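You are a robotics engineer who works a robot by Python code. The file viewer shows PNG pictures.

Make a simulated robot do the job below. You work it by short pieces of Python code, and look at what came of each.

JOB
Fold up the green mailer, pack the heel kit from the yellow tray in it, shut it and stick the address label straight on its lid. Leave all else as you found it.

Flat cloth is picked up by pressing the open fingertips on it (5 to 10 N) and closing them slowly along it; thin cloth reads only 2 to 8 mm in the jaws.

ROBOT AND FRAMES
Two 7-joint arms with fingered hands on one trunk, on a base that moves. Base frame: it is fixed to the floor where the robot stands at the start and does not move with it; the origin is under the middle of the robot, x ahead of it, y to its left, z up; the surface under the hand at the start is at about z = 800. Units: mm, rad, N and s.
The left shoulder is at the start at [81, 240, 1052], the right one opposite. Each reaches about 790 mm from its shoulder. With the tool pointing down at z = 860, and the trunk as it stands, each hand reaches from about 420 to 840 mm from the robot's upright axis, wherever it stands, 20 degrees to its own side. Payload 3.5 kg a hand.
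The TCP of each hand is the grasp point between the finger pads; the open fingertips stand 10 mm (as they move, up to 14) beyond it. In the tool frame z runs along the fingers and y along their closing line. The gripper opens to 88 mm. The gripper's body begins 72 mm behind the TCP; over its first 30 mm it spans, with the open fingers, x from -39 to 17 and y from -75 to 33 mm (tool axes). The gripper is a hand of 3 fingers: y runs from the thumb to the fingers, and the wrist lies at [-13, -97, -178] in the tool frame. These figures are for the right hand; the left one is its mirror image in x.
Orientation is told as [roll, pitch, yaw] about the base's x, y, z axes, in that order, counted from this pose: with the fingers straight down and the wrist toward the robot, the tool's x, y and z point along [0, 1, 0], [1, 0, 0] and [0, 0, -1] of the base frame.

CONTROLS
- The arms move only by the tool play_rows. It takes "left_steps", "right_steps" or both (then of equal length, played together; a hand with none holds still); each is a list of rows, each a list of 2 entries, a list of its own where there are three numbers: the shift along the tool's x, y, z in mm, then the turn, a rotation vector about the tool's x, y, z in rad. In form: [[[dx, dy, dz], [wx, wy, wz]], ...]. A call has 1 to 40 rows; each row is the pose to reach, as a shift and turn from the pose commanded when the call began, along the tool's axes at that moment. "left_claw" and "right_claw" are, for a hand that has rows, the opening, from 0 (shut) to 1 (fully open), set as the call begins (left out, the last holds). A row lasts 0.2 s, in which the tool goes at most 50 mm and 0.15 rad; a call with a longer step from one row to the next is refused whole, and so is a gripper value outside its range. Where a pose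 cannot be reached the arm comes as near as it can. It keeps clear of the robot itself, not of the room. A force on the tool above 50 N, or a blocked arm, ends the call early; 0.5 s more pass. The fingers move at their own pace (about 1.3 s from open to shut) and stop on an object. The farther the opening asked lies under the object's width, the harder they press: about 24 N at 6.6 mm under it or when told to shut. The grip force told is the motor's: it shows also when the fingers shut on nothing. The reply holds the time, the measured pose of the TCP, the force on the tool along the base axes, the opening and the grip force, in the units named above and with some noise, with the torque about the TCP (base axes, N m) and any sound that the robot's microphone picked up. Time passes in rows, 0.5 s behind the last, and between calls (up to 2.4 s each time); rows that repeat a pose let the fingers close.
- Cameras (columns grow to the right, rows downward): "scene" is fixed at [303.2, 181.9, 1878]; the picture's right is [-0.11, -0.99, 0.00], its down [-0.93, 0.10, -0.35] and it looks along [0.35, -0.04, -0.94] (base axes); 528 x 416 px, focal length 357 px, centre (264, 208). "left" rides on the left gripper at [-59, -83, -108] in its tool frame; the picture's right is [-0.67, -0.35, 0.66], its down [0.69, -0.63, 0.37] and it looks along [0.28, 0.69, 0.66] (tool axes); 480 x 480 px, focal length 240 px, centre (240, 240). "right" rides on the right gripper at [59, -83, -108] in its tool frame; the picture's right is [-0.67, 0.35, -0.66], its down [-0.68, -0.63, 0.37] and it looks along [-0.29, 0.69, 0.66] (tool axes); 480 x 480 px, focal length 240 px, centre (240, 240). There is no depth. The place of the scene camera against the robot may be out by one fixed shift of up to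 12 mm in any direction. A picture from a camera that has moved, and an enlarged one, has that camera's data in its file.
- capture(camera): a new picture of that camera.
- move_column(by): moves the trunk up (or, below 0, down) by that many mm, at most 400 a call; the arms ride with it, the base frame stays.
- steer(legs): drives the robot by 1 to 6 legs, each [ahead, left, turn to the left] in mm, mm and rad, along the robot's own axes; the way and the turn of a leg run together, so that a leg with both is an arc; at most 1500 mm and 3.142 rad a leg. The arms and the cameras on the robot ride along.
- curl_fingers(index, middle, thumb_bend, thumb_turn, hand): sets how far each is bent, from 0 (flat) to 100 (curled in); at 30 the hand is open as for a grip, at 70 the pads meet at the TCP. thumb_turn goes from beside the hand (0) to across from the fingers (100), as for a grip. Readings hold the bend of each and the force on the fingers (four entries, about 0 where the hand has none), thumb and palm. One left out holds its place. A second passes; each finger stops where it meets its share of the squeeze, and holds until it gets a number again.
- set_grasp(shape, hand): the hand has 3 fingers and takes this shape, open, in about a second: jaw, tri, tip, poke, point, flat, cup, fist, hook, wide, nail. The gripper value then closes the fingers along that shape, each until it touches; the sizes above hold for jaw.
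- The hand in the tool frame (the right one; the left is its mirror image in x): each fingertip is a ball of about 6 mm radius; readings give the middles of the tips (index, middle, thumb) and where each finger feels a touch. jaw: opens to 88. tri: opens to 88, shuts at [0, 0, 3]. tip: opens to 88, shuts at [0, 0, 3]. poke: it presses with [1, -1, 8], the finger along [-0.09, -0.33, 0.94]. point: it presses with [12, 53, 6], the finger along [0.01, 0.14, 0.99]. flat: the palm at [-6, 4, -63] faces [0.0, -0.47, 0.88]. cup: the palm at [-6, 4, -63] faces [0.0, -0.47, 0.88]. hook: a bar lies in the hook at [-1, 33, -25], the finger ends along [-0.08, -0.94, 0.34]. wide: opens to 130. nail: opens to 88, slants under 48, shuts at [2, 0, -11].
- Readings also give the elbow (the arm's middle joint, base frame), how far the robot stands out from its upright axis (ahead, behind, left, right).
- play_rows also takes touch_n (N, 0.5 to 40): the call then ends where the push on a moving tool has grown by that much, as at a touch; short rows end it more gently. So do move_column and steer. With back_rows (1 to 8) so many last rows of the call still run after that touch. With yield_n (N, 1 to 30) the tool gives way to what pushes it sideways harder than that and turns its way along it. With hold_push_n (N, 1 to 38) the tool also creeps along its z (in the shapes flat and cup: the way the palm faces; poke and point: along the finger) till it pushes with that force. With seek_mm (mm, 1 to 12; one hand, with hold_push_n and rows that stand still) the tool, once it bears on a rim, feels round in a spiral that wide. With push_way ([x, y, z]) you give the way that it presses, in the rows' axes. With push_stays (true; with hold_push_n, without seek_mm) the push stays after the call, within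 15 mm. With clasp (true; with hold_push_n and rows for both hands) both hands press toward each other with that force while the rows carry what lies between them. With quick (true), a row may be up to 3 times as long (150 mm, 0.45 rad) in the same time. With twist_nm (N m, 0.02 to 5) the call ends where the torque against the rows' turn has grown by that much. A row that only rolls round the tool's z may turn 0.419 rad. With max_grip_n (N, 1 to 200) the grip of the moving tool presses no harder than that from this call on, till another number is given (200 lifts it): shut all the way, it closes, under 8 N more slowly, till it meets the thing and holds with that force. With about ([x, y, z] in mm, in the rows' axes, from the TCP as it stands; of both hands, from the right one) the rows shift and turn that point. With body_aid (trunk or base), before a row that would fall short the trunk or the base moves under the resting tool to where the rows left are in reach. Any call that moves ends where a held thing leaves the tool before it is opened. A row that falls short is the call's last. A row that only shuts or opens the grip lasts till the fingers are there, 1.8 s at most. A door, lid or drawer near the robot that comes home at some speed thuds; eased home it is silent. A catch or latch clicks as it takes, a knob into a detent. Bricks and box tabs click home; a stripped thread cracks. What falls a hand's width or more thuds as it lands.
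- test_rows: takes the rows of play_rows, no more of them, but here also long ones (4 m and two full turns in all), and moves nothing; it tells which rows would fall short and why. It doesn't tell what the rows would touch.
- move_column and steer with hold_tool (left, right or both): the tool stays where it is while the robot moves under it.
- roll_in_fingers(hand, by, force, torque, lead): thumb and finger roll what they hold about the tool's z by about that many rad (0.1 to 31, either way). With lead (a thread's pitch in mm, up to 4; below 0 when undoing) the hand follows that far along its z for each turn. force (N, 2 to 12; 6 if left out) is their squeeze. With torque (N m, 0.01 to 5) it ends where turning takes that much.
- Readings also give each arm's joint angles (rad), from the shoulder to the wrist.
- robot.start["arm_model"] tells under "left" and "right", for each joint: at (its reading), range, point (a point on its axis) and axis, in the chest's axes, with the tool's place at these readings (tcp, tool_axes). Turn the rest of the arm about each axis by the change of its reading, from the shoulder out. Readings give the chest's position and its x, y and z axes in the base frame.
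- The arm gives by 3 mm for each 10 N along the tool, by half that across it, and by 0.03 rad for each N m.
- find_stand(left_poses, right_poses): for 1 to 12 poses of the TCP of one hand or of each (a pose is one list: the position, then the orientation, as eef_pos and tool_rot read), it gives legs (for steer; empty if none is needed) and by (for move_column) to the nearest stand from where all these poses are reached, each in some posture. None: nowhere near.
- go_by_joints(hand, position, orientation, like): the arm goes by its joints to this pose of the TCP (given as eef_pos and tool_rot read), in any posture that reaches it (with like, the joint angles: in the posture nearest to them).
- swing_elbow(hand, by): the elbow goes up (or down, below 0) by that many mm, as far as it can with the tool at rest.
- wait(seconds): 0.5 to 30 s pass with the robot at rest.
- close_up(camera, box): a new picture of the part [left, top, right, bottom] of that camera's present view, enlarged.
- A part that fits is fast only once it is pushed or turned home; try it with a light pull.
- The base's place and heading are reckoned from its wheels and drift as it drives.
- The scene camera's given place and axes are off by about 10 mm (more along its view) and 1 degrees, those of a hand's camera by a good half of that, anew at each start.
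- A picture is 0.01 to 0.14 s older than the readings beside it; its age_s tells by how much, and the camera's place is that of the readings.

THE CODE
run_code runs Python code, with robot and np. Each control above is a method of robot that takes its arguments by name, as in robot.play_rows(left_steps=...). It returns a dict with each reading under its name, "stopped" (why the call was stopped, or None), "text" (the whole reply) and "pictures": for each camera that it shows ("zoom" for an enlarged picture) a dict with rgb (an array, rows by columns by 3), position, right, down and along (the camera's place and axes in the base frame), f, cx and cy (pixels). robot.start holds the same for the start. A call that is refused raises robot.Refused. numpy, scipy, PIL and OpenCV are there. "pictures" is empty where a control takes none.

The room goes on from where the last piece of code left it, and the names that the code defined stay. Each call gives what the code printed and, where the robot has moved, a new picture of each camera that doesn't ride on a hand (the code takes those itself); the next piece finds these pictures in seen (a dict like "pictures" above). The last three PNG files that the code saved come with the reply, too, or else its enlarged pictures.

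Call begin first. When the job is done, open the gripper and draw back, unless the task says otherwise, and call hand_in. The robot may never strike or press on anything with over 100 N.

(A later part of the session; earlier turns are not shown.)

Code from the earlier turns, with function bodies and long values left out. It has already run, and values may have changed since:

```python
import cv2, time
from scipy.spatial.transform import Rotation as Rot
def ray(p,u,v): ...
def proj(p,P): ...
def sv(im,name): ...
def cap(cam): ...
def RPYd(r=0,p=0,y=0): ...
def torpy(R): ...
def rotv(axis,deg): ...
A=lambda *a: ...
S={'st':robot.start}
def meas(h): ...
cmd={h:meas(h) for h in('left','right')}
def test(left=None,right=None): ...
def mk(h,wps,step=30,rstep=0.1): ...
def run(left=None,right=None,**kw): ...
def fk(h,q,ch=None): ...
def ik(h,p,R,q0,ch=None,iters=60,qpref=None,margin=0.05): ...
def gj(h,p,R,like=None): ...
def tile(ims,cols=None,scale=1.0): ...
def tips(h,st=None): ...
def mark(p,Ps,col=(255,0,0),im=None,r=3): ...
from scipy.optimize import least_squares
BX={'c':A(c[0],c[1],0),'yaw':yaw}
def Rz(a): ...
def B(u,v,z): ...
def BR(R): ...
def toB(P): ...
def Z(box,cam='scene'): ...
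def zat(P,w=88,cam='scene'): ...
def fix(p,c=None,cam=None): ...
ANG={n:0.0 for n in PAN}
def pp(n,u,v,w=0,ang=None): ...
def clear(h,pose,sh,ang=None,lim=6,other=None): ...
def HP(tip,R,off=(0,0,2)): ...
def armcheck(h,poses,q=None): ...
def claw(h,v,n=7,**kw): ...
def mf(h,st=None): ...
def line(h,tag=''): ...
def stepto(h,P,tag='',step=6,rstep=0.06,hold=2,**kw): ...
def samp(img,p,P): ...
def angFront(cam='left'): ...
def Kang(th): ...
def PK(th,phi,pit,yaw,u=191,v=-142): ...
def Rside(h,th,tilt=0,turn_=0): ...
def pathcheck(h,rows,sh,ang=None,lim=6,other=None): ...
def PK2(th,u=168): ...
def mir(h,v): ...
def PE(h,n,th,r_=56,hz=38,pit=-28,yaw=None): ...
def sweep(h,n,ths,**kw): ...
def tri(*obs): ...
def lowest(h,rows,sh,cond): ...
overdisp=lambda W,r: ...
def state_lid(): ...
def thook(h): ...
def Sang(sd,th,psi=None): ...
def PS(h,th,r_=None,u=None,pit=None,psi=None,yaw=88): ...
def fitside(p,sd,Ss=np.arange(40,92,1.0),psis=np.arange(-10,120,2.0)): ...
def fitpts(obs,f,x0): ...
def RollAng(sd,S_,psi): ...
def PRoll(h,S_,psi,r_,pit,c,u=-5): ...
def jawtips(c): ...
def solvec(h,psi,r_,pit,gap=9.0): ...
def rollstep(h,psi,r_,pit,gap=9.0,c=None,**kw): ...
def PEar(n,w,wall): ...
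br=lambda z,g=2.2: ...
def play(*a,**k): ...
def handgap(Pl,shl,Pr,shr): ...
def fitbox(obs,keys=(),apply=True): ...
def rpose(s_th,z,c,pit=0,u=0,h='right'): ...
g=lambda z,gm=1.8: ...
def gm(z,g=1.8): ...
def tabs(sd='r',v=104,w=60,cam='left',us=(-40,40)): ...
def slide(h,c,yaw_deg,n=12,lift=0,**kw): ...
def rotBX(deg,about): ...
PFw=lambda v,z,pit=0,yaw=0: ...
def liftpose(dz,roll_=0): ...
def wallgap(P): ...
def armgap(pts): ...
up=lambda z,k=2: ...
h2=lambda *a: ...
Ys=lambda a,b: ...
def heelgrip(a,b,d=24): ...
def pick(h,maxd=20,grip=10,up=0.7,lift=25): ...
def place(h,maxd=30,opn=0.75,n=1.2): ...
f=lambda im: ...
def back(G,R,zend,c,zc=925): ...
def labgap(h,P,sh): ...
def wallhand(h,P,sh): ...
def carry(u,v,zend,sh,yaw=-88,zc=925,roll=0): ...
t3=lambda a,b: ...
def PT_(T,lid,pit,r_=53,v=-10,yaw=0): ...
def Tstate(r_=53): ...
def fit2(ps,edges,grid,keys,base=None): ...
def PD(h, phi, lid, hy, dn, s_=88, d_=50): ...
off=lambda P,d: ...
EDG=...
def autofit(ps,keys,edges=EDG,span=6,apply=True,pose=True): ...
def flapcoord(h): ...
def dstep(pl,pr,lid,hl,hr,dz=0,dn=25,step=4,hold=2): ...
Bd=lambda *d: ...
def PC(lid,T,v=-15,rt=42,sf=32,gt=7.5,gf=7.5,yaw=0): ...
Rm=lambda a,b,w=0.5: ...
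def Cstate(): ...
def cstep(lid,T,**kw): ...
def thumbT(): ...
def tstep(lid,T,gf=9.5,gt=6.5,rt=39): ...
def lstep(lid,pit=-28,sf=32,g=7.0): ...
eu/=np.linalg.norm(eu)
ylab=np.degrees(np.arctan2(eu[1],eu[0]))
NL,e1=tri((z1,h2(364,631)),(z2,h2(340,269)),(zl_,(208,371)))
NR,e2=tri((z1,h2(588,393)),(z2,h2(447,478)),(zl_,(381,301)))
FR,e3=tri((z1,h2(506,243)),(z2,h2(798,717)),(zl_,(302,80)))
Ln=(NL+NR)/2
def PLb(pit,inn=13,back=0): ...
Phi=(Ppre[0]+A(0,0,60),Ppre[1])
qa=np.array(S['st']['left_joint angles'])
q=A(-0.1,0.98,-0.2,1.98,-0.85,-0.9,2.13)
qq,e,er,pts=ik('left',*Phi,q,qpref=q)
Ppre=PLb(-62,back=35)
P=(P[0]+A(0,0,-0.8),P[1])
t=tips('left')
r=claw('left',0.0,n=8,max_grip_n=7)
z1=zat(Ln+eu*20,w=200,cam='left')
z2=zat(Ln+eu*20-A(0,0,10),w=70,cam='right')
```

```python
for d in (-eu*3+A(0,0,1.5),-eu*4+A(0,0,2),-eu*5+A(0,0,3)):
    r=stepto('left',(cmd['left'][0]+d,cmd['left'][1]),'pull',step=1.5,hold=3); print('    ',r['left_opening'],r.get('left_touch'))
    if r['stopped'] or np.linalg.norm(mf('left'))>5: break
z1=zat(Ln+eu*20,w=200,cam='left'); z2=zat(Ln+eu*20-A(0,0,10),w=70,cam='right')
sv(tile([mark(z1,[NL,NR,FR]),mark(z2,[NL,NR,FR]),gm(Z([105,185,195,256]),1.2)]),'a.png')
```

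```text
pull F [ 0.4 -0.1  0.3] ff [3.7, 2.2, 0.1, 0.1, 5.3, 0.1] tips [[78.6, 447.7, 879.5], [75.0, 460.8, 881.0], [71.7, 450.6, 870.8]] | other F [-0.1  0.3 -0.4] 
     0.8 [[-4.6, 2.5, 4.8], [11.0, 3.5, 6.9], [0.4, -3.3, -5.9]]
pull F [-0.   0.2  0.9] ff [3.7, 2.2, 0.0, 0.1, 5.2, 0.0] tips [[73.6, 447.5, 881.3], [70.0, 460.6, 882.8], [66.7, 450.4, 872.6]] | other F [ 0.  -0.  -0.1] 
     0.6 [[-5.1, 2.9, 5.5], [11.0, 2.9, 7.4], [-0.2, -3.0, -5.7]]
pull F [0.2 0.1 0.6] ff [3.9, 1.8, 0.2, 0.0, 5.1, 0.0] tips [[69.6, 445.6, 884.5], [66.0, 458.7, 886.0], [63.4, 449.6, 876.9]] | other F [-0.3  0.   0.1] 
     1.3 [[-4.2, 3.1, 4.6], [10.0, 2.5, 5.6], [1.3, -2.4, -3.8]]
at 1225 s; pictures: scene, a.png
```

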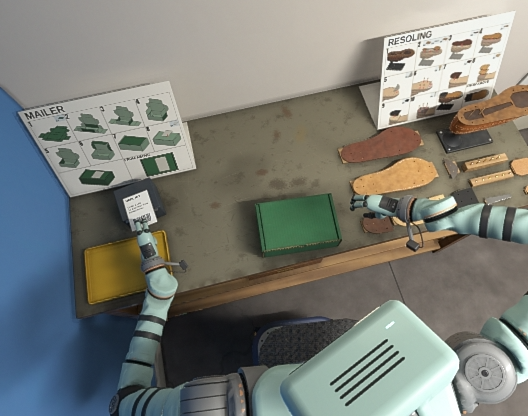

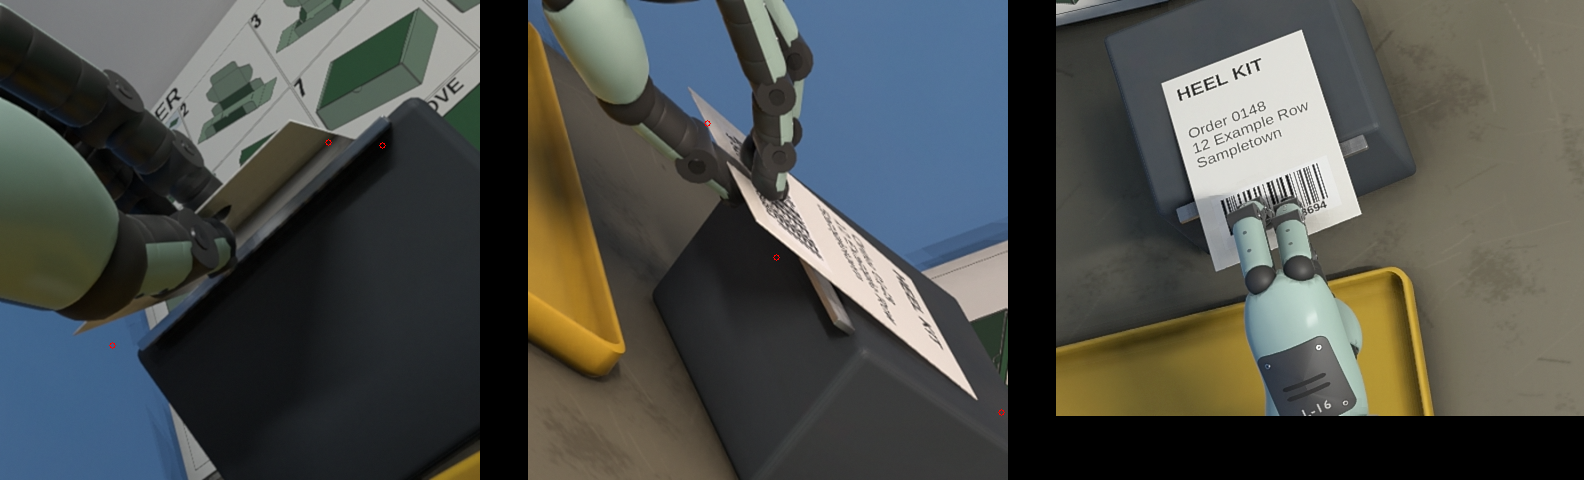

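```python
PO=A(1,0.5,2.5)
c0=cmd['left'][0]+cmd['left'][1]@PO
W=[HP(c0+A(0,0,20),RPYd(0,-64,ylab),PO),HP(c0+A(0,0,45)-eu*3,RPYd(0,-70,ylab),PO),HP(c0+A(0,0,70)-eu*10,RPYd(0,-77,ylab),PO)]
rows=mk('left',W,step=5,rstep=0.03); print(test(left=rows)['text'][:60],[round(lowest('left',[P],'shut',lambda W,r:W[:,0]>0)) for P in W])
r=run(left=rows+[rows[-1]]*3,quiet=True); line('left'); print(r['left_opening'],r.get('left_touch'),r['left_elbow'],r['left_joint angles'])
c1=cmd['left'][0]+eu*40
z1=fix(dict(cap('left'),cam='left')); z2=zat(c1,w=90,cam='right'); z3=zat(c1,w=80)
sv(tile([gm(z1,1.2),gm(z2,1.0),gm(z3,1.0)]),'a.png')
```

```text
every row is in reach
left fingertips at the last pose, as n [847, 851, 851]
 F [-0.4 -0.   0.1] ff [2.7, 1.4, 0.0, 0.0, 3.9, 0.0] tips [[58.9, 445.0, 956.9], [54.4, 456.9, 958.0], [53.3, 448.7, 949.1]] | other F [-0.   0.1 -0.1] 
2.5 [[-3.7, 1.0, 2.5], [10.5, 2.0, 2.0], [0.5, 1.2, 2.8]] [186.6, 505.4, 957.4] [-0.049, 0.813, -0.171, 1.784, -1.377, -0.915, 2.534]
at 1229 s; pictures: scene, a.png
```

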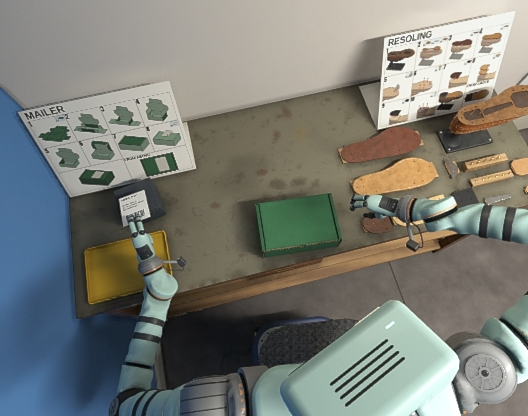

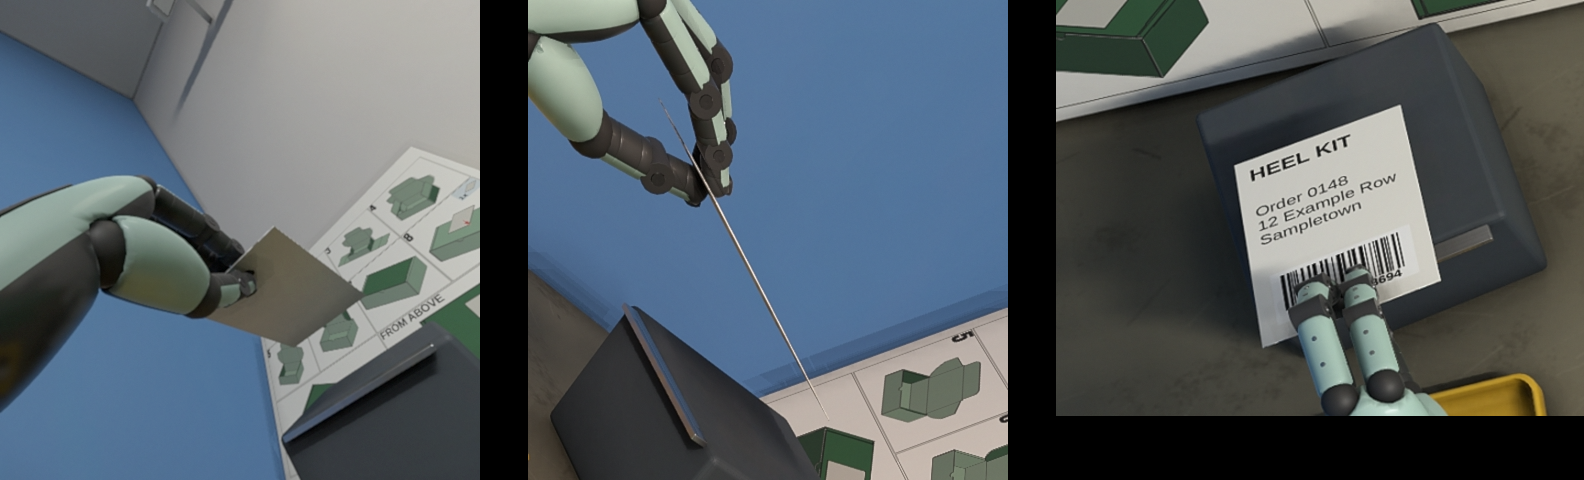

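```python
LW,LL=76.6,114.0
LP={'NL':A(-LL/2,LW/2,0),'NR':A(-LL/2,-LW/2,0),'FR':A(LL/2,-LW/2,0),'FL':A(LL/2,LW/2,0)}
def fitlabel(obs,c0,R0):
    def res(x):
        R=cv2.Rodrigues(x[3:]/60)[0]@R0; c=c0+x[:3]; o=[]
        for p,k,uv in obs:
            P=c+R@LP[k]; o_,d=ray(p,*uv); q=P-o_; o.append(q-(q@d)*d)
        return np.concatenate(o)
    s=least_squares(res,np.zeros(6)+1e-3); R=cv2.Rodrigues(s.x[3:]/60)[0]@R0
    print('label res',np.round(np.linalg.norm(s.fun.reshape(-1,3),axis=1),1)); return c0+s.x[:3],R
def labinfo(c,R):
    Rb_=Rz(-BX['yaw'])@R; e=Rot.from_matrix(Rb_).as_euler('xyz',degrees=True)
    print('label in B: centre',np.round(toB(c),1),'roll/pitch/yaw',np.round(e,1),{k:np.round(toB(c+R@v),1).tolist() for k,v in LP.items()})
obs=[(z3,'FL',(178,164)),(z3,'FR',(345,105)),(z3,'NR',(385,281)),(z3,'NL',(206,348)),(z1,'NR',(274,228)),(z1,'FR',(365,297)),(z1,'FL',(294,348))]
cL,RL=fitlabel(obs,c1,Rz(np.radians(ylab))@rotv((0,1,0),25)); labinfo(cL,RL)
mp,mR=meas('left'); LH=((cL-mp)@mR,mR.T@RL); print(np.round(LH[0],1),np.round(LH[1],2),S['st']['left_fingertips'])
print('pinch on label',np.round((tips('left')-cL)@RL,1))
```

```text
label res [0.2 0.5 0.2 0.3 0.5 0.7 1.2]
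label in B: centre [ 93.  460.3 934.3] roll/pitch/yaw [ 1.4 20.6 14.7] {'NL': [32.0, 483.9, 955.1], 'NR': [50.8, 409.7, 953.4], 'FR': [154.1, 436.8, 913.4], 'FL': [135.2, 511.0, 915.1]}
[ 1.8 -7.9 44.7] [[-0.01  1.   -0.03]
 [-0.13  0.03  0.99]
 [ 0.99  0.01  0.13]] [[-4.0, 5.9, 3.6], [8.6, 6.8, 2.2], [1.1, -2.6, 1.0]]
pinch on label [[-42.5  -6.    8.3]
 [-44.1   6.7   8.6]
 [-44.   -1.2  -0.6]]
at 1229 s; pictures: none, as the robot has not moved
```

```python
zz=Z([240,180,356,271]); S['zz']=zz
autofit([zz],('F',),edges=EDG[:4],span=4,apply=False)
def PLab(far_u,v,far_z,inc,pit=None,yaw=0):
    # hand pose that puts the label's far edge at (far_u,v,far_z), inclined by inc, as it now lies in the hand
    R=BR(Rz(np.radians(yaw))@rotv((0,1,0),inc)); c=B(far_u,v,far_z)-R@A(LL/2,0,0)
    Rh=R@LH[1].T; return (c-Rh@LH[0],Rh)
P1=PLab(59,-20,900,20.6); print(np.round(toB(P1[0])),np.degrees(torpy(P1[1])))
W=[(B(-10,330,960),Rm(cmd['left'][1],P1[1],0.3)),(B(-40,150,955),Rm(cmd['left'][1],P1[1],0.8)),(P1[0]+A(0,0,12),P1[1]),P1]
rows=mk('left',W,step=18,rstep=0.05); print(len(rows),test(left=rows[:40])['text'][:300]); pathcheck('left',rows,'shut',lim=12,other=(cmd['right'],0.3)); armcheck('left',rows[::6]+[rows[-1]])
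print(min(toB(P[0]+P[1]@(LH[0]+LH[1]@LP[k]))[2] for P in rows for k in LP))
for pit,hh in [(-77,33),(-72,24),(-66,18),(-62,14),(-58,13)]:
    P=HP(B(-41,-20,874+hh),BR(RPYd(0,pit,0)),PO); print(pit,hh,clear('left',P,'shut',lim=6))
sv(cv2.resize(gm(zz,1.4),None,fx=3,fy=3,interpolation=cv2.INTER_CUBIC),'a.png')
```

```text
autofit d [-0. -1.] deg 0.22 {'F': 91.5} edge scores [8.  8.  7.2 6.8]
[-36. -22. 938.] [ -7.01 -77.03   9.99]
30 every row is in reach
left fingertips at the last pose, as now bent (base frame): [[589.0, 24.0, 944.0], [588.0, 37.0, 945.0], [585.0, 29.0, 936.0]]
 path left 30 rows; close: [] ... 
  q [-0.07  0.8  -0.18  1.82 -1.37 -0.92  2.5 ] e 0.0 0.00 el [180. 504. 954.] wr [503. 456. 920.]
  q [-0.16  0.71 -0.29  2.07 -1.36 -0.97  2.3 ] e 0.0 0.00 el [150. 480. 936.] wr [459. 374. 927.]
  q [-0.12  0.57 -0.49  2.15 -1.42 -1.02  2.13] e 0.0 0.00 el [155. 443. 909.] wr [440. 286. 925.]
  q [-0.04  0.41 -0.7   2.12 -1.49 -1.06  2.01] e 0.0 0.00 el [172. 393. 884.] wr [426. 197. 923.]
  q [ 0.08  0.17 -0.86  1.93 -1.55 -1.13  1.94] e 0.0 0.00 el [205. 318. 866.] wr [432.  98. 919.]
  q [ 0.15  0.   -0.92  1.71 -1.61 -1.21  2.01] e 0.2 0.00 el [224. 266. 867.] wr [436.  32. 905.]
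899.9999999999999
-77 33 []
-72 24 []
-66 18 ['F:th 5.3']
-62 14 ['F:th 4.1']
-58 13 ['F:th 5.5']
at 1229 s; pictures: scene, a.png
```

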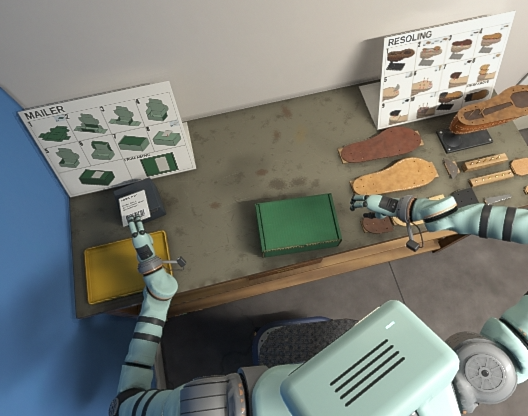

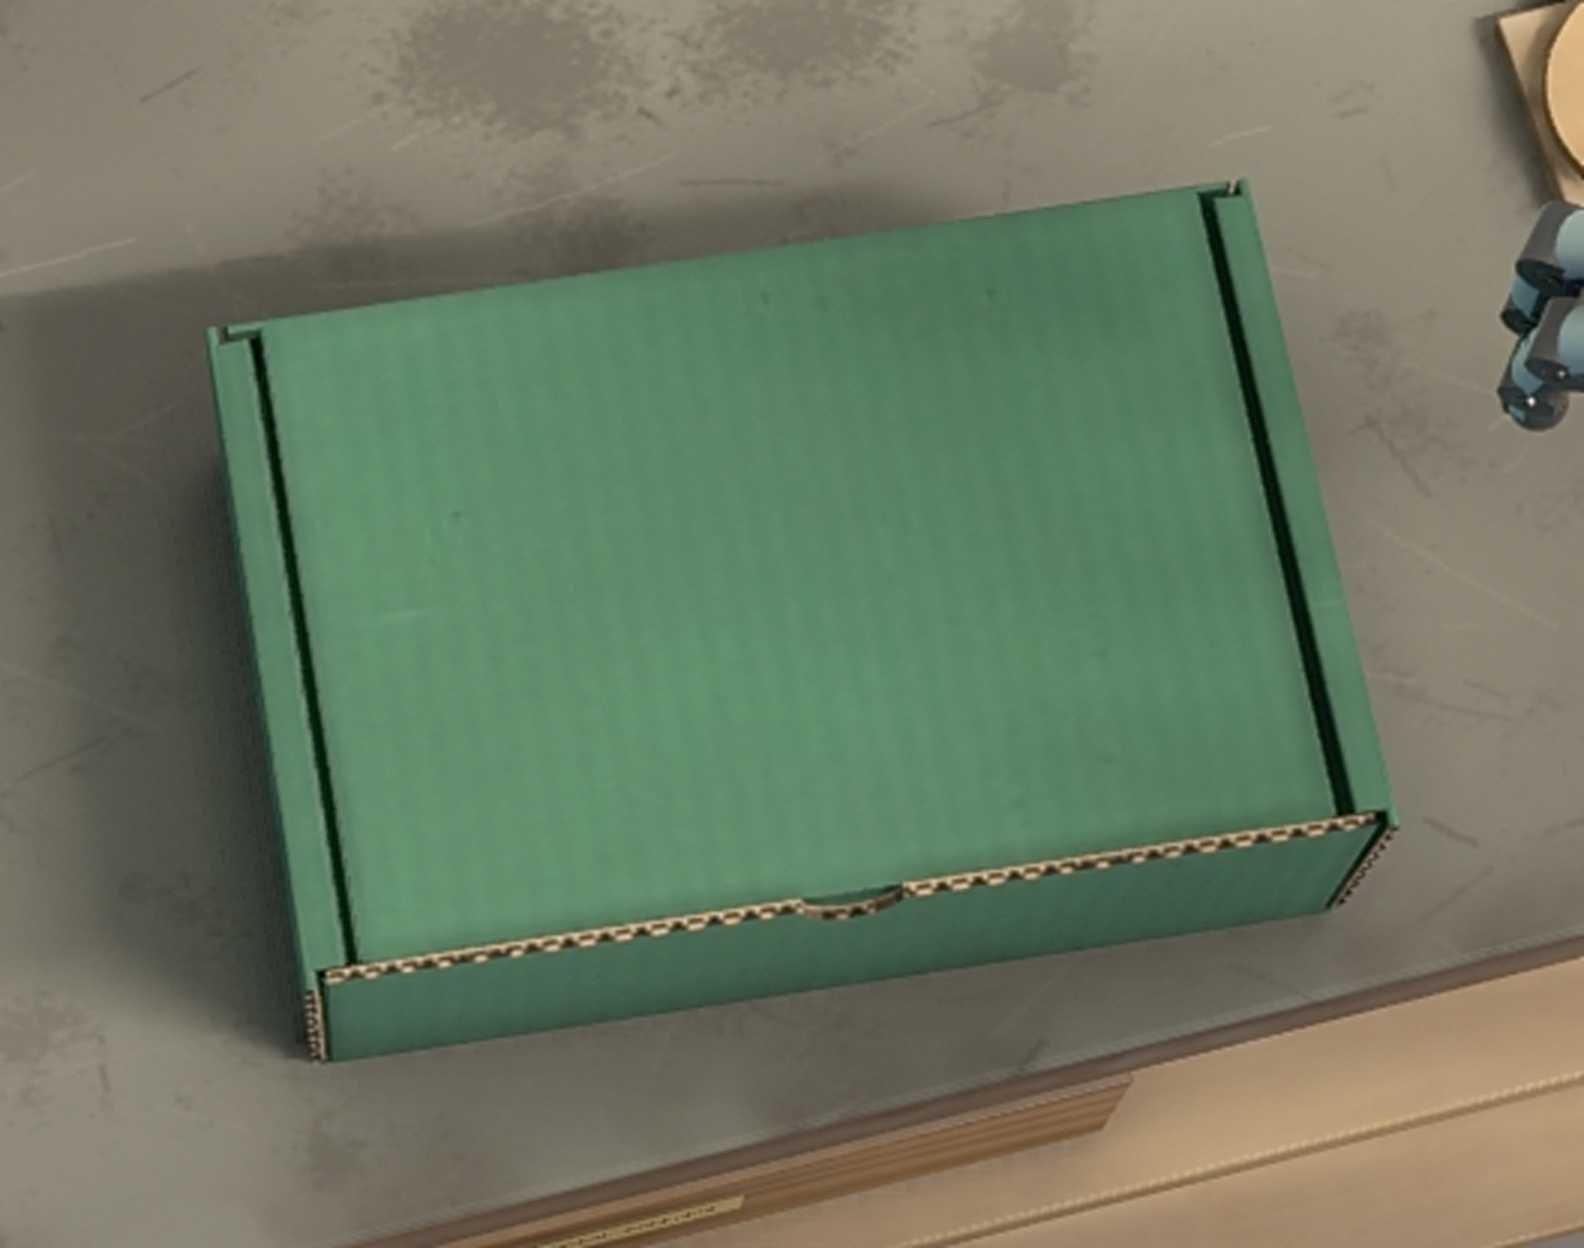

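```python
obs=[(zz,'K',147.3,112.7,t3(226,331)),(zz,'K',147.3,-112.7,t3(1234,186)),(zz,'Sl',75,189.3,t3(213,330)),(zz,'Sr',75,-189.3,t3(1243,183)),(zz,'F',-147.3,112.7,t3(322,976)),(zz,'F',-147.3,-112.7,t3(1383,817)),(zz,'Sl',-75,189.3,t3(310,989)),(zz,'Sl',-75,116,t3(320,1060)),(zz,'Sr',-75,-189.3,t3(1392,827)),(zz,'Sr',-75,-116,t3(1337,907))]
fitbox(obs,keys=('K','F')); print(BX['c'],np.degrees(BX['yaw']))
P1=PLab(59,-20,900,20.6)
W=[(B(-10,330,960),Rm(cmd['left'][1],P1[1],0.3)),(B(-40,150,955),Rm(cmd['left'][1],P1[1],0.8)),(P1[0]+A(0,0,12),P1[1]),P1]
rows=mk('left',W,step=15,rstep=0.05)
r=run(left=rows+[rows[-1]]*2,quiet=True); line('left'); print(r['left_opening'],r.get('left_touch'),r['left_elbow'],r['left_joint angles'])
zz=Z([240,180,356,271]); zl2=fix(dict(cap('left'),cam='left')); zr2=zat(B(0,-20,915),w=240,cam='right')
def predL():
    mp,mR=meas('left'); c=mp+mR@LH[0]; R=mR@LH[1]; return [c+R@v for v in LP.values()]
sv(cv2.resize(mark(zz,predL(),r=1),None,fx=3,fy=3,interpolation=cv2.INTER_CUBIC),'a.png'); sv(cv2.resize(tile([mark(zl2,predL(),r=1),mark(zr2,predL(),r=1)]),None,fx=2,fy=2,interpolation=cv2.INTER_CUBIC),'b.png')
```

```text
fitbox d [ 0.98 -1.05] deg 0.31 {'K': np.float64(89.9), 'F': np.float64(90.9)} res mm [ 0.9 -0.1 -1.1  0.2  0.4 -0.   0.1 -0.3  1.3 -0.2 -1.5  0.3  0.9 -0.6 -0.1  0.6  0.4 -0.5 -1.2  0.9]
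[617.67  50.94   0.  ] 2.2808414965235095
 F [ 0.   0.1 -0.1] ff [2.5, 1.4, 0.0, 0.1, 3.8, 0.1] tips [[-29.9, -28.3, 944.5], [-30.5, -12.5, 945.3], [-32.8, -22.2, 935.4]] | other F [-0.3  0.4 -0.1] 
1.8 [[-4.8, 1.5, 1.4], [9.5, 1.1, 2.2], [0.7, 0.6, 1.8]] [224.8, 260.2, 870.7] [0.157, -0.017, -0.915, 1.695, -1.628, -1.206, 2.007]
at 1236 s; pictures: scene, a.png, b.png
```

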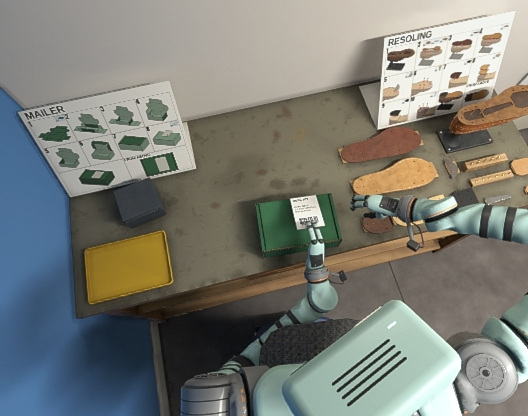

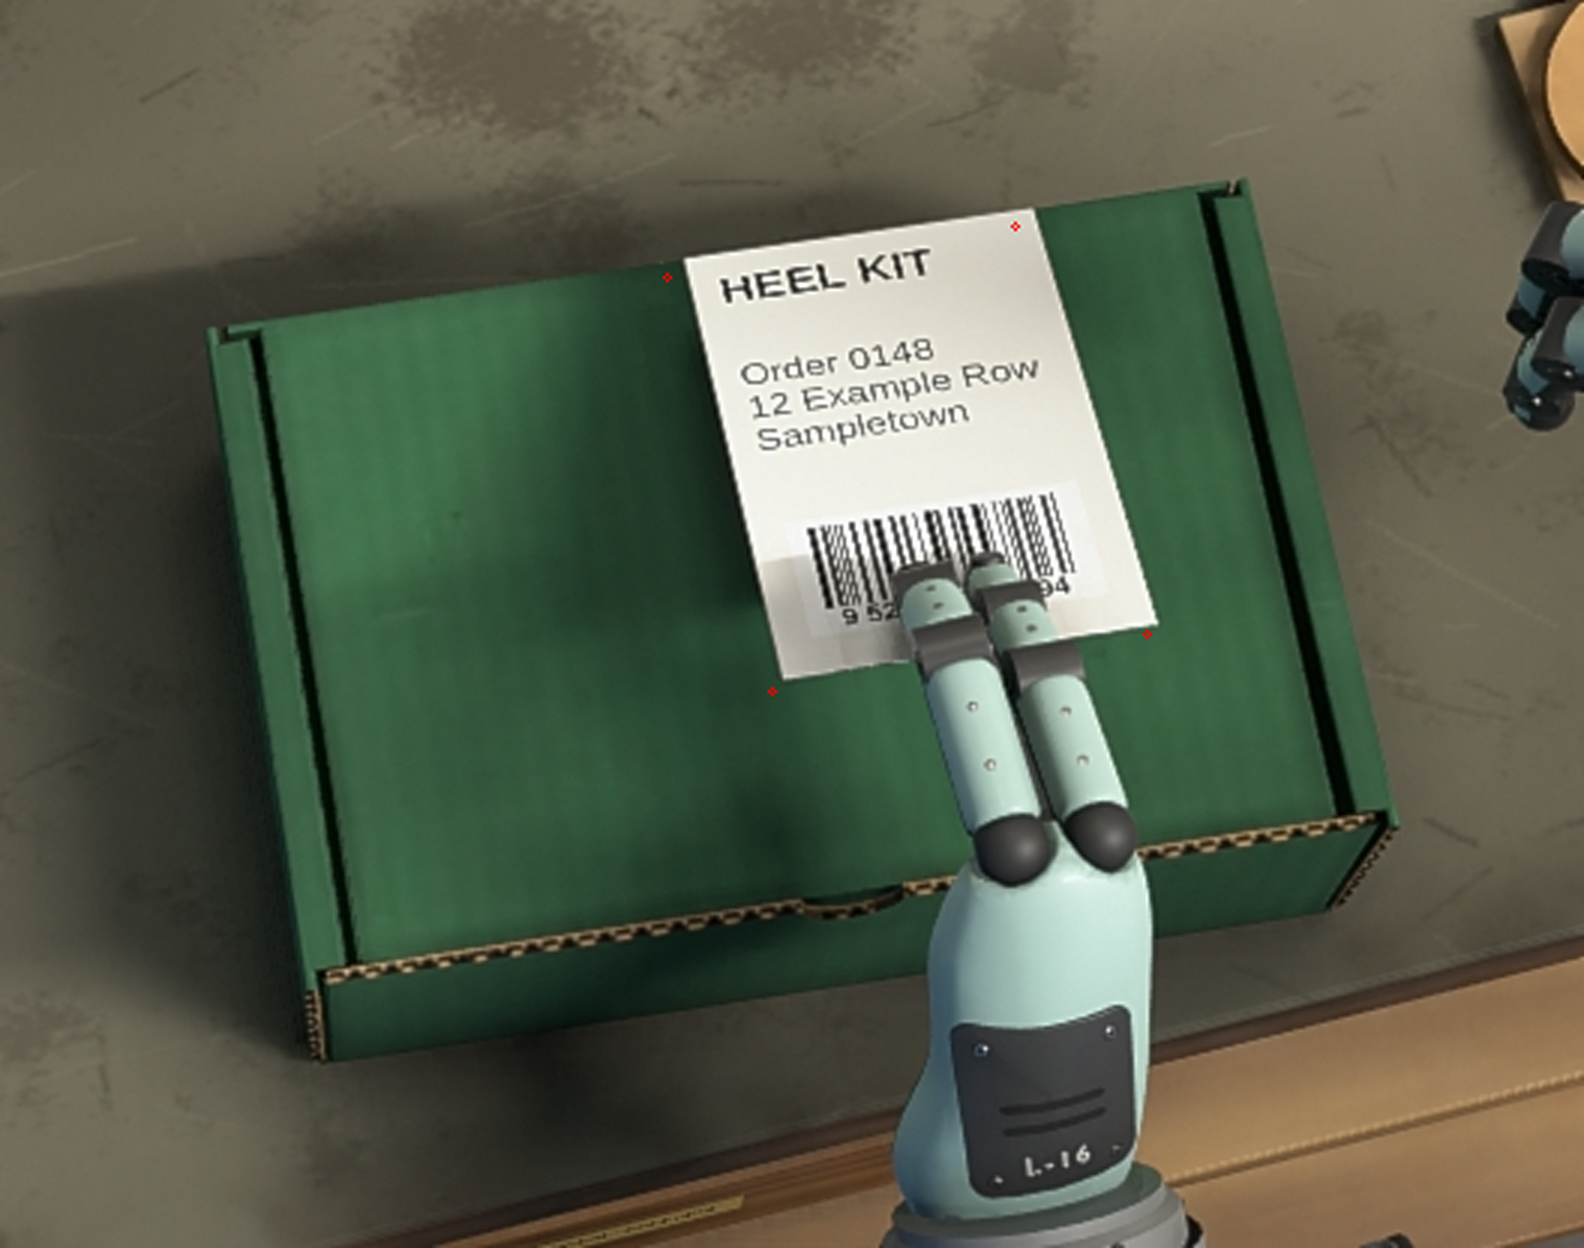

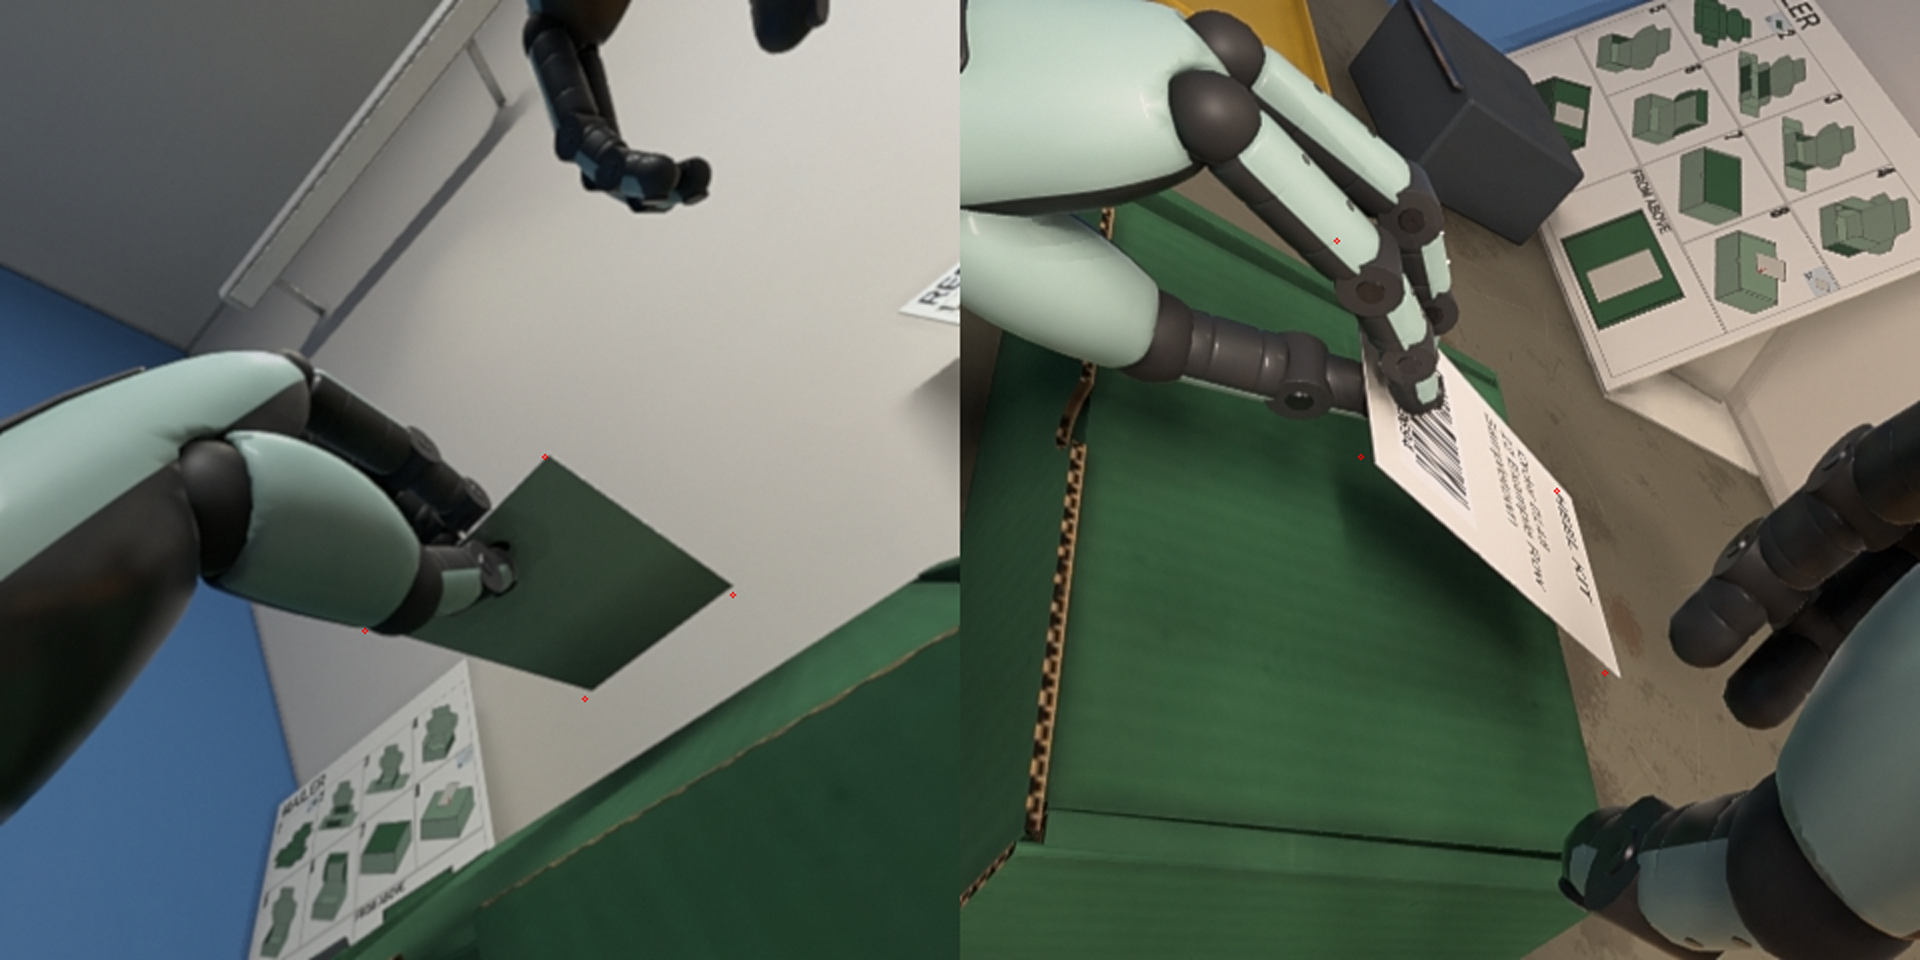

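```python
obs=[(zz,'FL',t3(684,258)),(zz,'FR',t3(1033,208)),(zz,'NR',t3(1158,625)),(zz,'NL',t3(783,680)),(zr2,'NR',h2(416,464)),(zr2,'FR',h2(660,678)),(zr2,'FL',h2(611,498)),(zl2,'NR',h2(548,456)),(zl2,'FR',h2(732,586)),(zl2,'FL',h2(592,690))]
cL,RL=fitlabel(obs,B(5,-20,920),BR(rotv((0,1,0),20))); labinfo(cL,RL)
cL2,RL2=fitlabel(obs[:7],B(5,-20,920),BR(rotv((0,1,0),20))); labinfo(cL2,RL2)
mp,mR=meas('left'); LH=((cL-mp)@mR,mR.T@RL); print('pinch on label',np.round((tips('left')-cL)@RL,1))
print(toB(pp('lid',147.3+15,0,-1.5)),toB(pp('lid',291.7-15,0,-1.5)))
```

```text
label res [0.7 0.5 0.7 0.9 0.6 0.2 0.5 1.6 1.5 0.4]
label in B: centre [ 10.6 -23.  924.1] roll/pitch/yaw [-0.7 19.4 -0.5] {'NL': [-43.0, 15.8, 942.6], 'NR': [-43.4, -60.8, 943.5], 'FR': [64.1, -61.8, 905.7], 'FL': [64.6, 14.8, 904.8]}
label res [0.1 0.1 0.2 0.2 0.4 0.3 0.4]
label in B: centre [ 10.3 -23.6 924.8] roll/pitch/yaw [-0.6 19.4 -0.5] {'NL': [-43.3, 15.2, 943.4], 'NR': [-43.6, -61.4, 944.2], 'FR': [63.9, -62.3, 906.3], 'FL': [64.2, 14.3, 905.5]}
pinch on label [[-44.9  -5.8   5.7]
 [-45.8  10.    6.4]
 [-44.7   0.4  -3.8]]
[ 59.28   0.   875.56] [-54.94  -0.   869.2 ]
at 1236 s; pictures: none, as the robot has not moved
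```

```python
ANG['lid']=182.3-ANG['K']
P2=PLab(58.5,-20,879.5,19.4); print(clear('left',P2,'shut',lim=10))
r=stepto('left',P2,'down',step=4,hold=3)
def labcorners(z):
    g=np.asarray(z['rgb']).astype(float); m=((g.min(2)>0.6*g.min(2).max())&(g.max(2)-g.min(2)<28)).astype(np.uint8)
    return m
def rectB(p,zf,s=5):
    us=85-(np.arange(170*s)+.5)/s; vs=125-(np.arange(250*s)+.5)/s; U,V=np.meshgrid(us,vs,indexing='ij')
    P=BX['c']+np.stack([U,V,zf(U)],-1)@Rz(BX['yaw']).T; uv=(proj(p,P)-0.5).astype(np.float32)
    return cv2.remap(np.asarray(p['rgb']).astype(np.uint8),uv[...,0],uv[...,1],cv2.INTER_CUBIC)
zz=Z([240,180,356,271]); zr2=zat(B(0,-20,895),w=240,cam='right')
sv(cv2.resize(mark(zz,predL(),r=1),None,fx=3,fy=3,interpolation=cv2.INTER_CUBIC),'a.png'); sv(cv2.resize(mark(zr2,predL(),r=1),None,fx=2,fy=2,interpolation=cv2.INTER_CUBIC),'b.png')
print(np.round(toB(np.array(predL())),1))
```

```text
[]
down F [ 0.2 -0.1  0.2] ff [2.4, 1.4, 0.1, 0.0, 3.8, 0.0] tips [[-31.7, -28.0, 919.8], [-32.4, -12.2, 920.8], [-34.6, -23.0, 911.2]] | other F [-0.1 -0.2  0.1] 
[[-45.1  16.  918.4]
 [-44.9 -60.6 918.4]
 [ 62.7 -60.4 881. ]
 [ 62.6  16.2 881. ]]
at 1239 s; pictures: scene, a.png, b.png
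```

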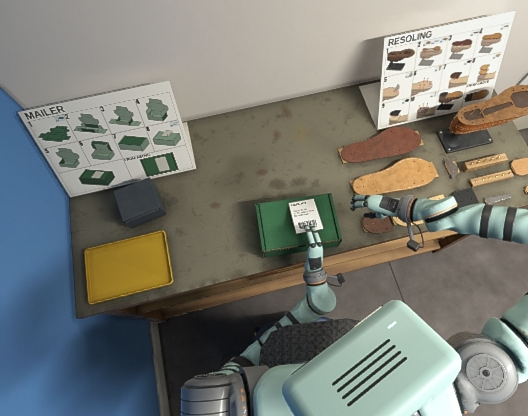

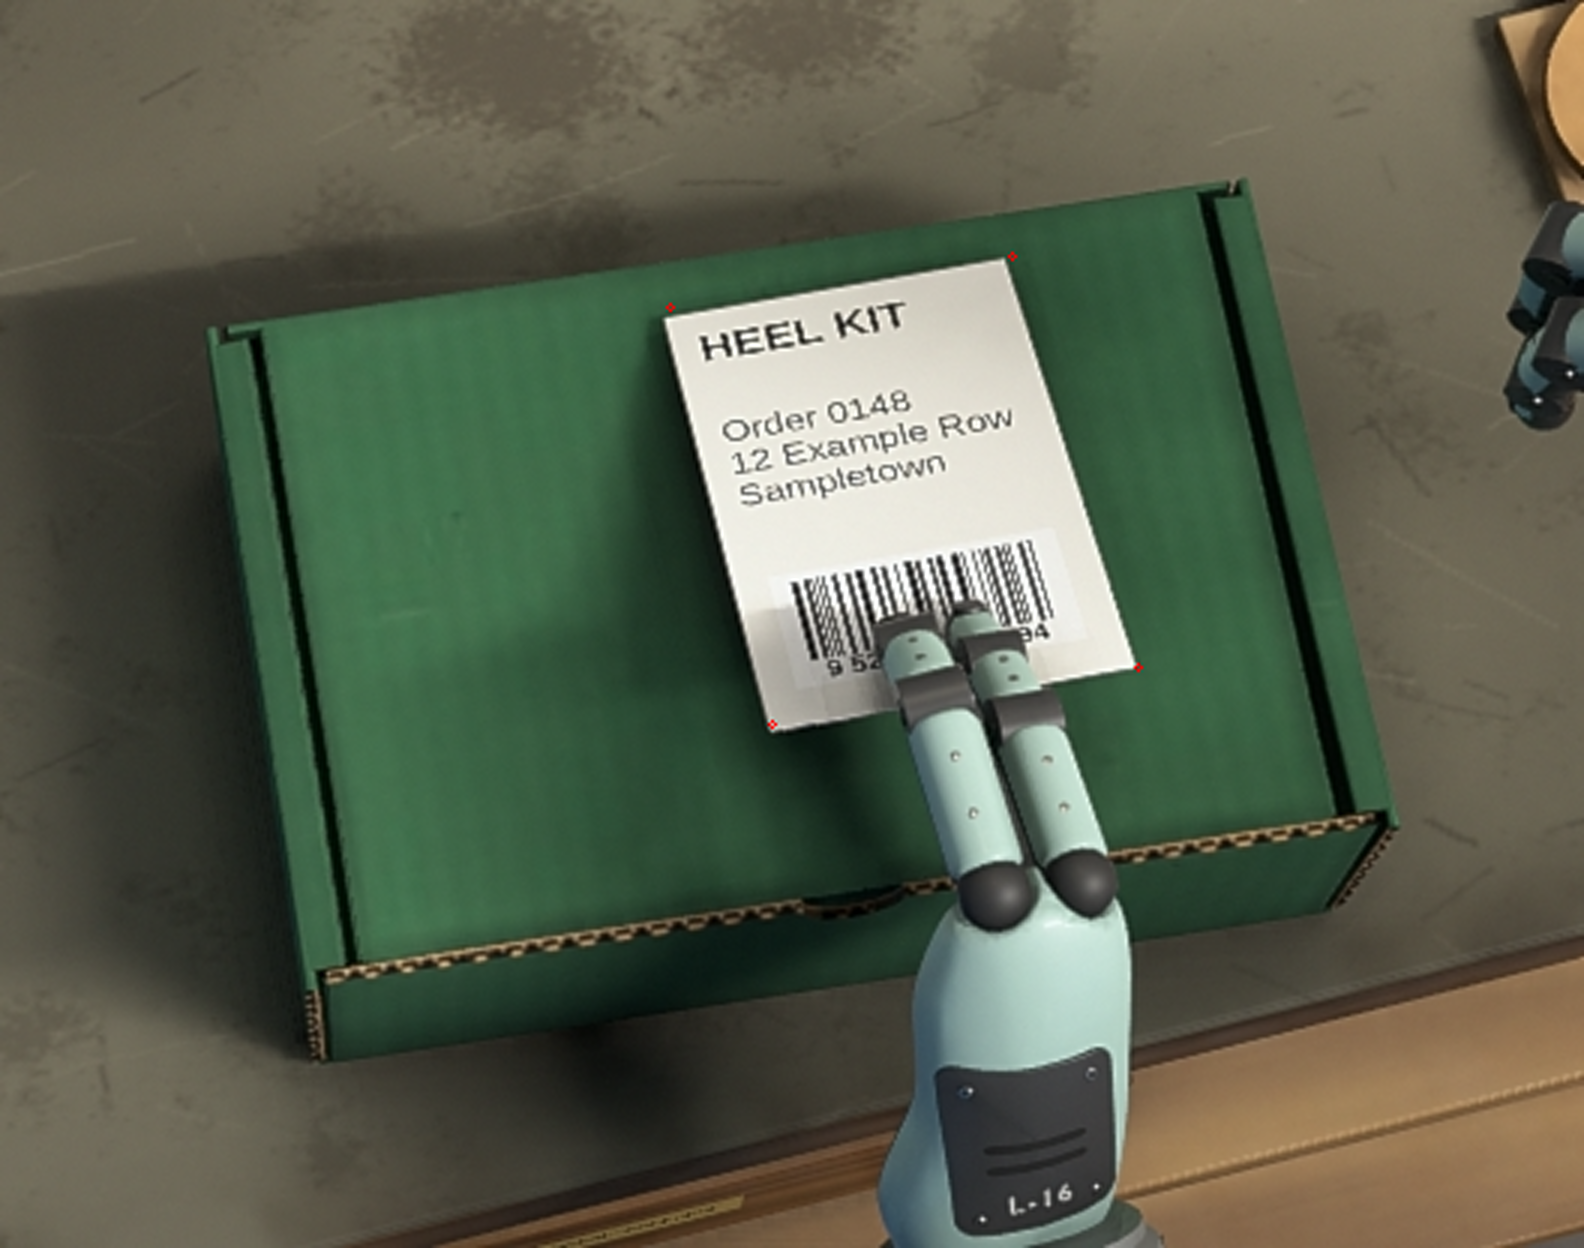

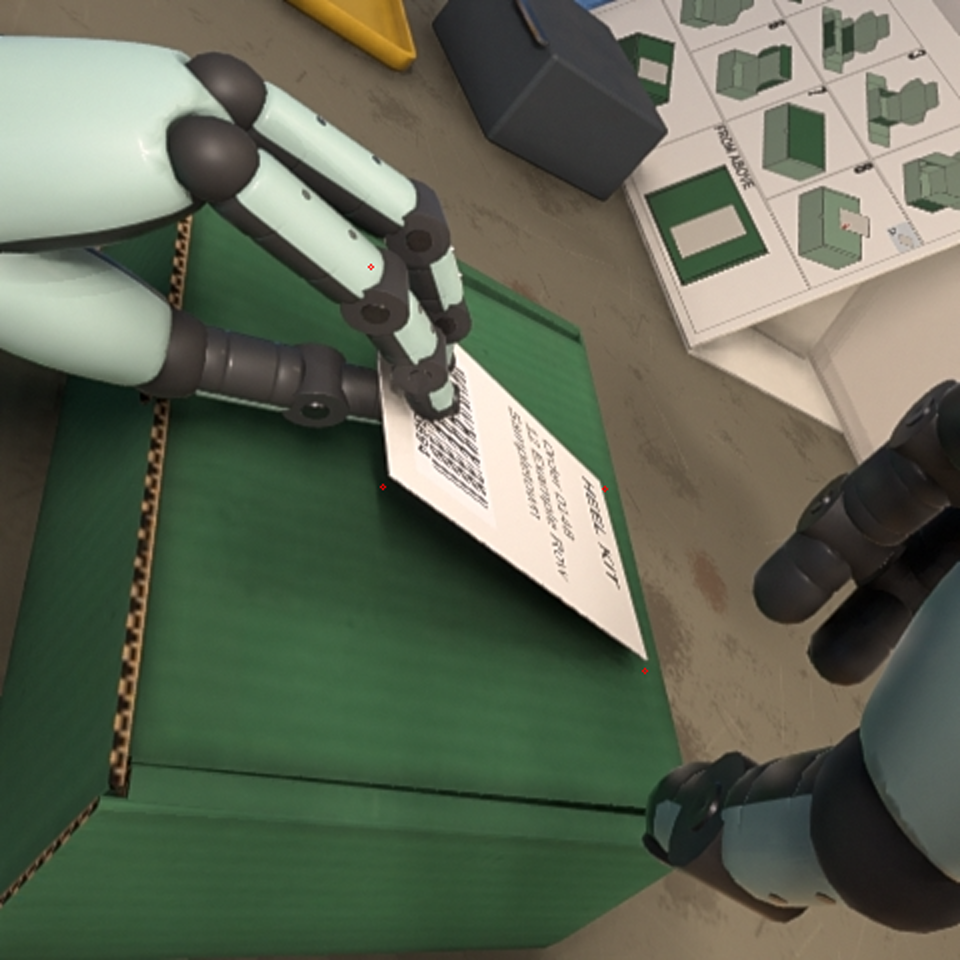

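```python
obs=[(zz,'FL',t3(664,318)),(zz,'FR',t3(1006,257)),(zz,'NR',t3(1137,667)),(zz,'NL',t3(773,732)),(zr2,'NR',h2(389,476)),(zr2,'FR',h2(646,659)),(zr2,'FL',h2(603,483))]
cL,RL=fitlabel(obs,B(5,-20,900),BR(rotv((0,1,0),20))); labinfo(cL,RL)
def relabel(cL,RL):
    global LH
    p,R=cmd['left']; LH=((cL-p)@R,R.T@RL)
relabel(cL,RL)
P2=PLab(58.5,-20,879,17); print(clear('left',P2,'shut',lim=10),P2[0]-cmd['left'][0])
r=stepto('left',P2,'fix',step=2,rstep=0.02,hold=3)
def labquad(z):
    g=np.asarray(z['rgb']).astype(float); k=3; G=cv2.resize(g,None,fx=k,fy=k,interpolation=cv2.INTER_CUBIC)
    return G
zz=Z([240,180,356,271]); zr2=zat(B(0,-20,895),w=240,cam='right')
sv(cv2.resize(np.asarray(zz['rgb']).astype(np.uint8),None,fx=3,fy=3,interpolation=cv2.INTER_CUBIC),'a.png'); sv(cv2.resize(np.asarray(zr2['rgb']).astype(np.uint8),None,fx=2,fy=2,interpolation=cv2.INTER_CUBIC),'b.png')
```

```text
label res [0.4 0.1 0.2 0.4 0.2 0.9 1.2]
label in B: centre [  7.5 -21.1 901.6] roll/pitch/yaw [-1.2 19.5  0.8] {'NL': [-47.0, 16.4, 919.8], 'NR': [-45.4, -60.2, 921.3], 'FR': [62.1, -58.7, 883.4], 'FL': [60.5, 17.9, 881.8]}
['F:th 9.4'] [-4.09  1.69 -7.9 ]
fix F [-0.2 -0.1 -0.3] ff [2.5, 1.7, 0.1, 0.0, 4.1, 0.0] tips [[-35.8, -25.5, 912.7], [-36.4, -9.3, 912.9], [-38.7, -20.3, 903.9]] | other F [ 0.5 -0.2 -0.4]
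at 1240 s; pictures: scene, a.png, b.png
```

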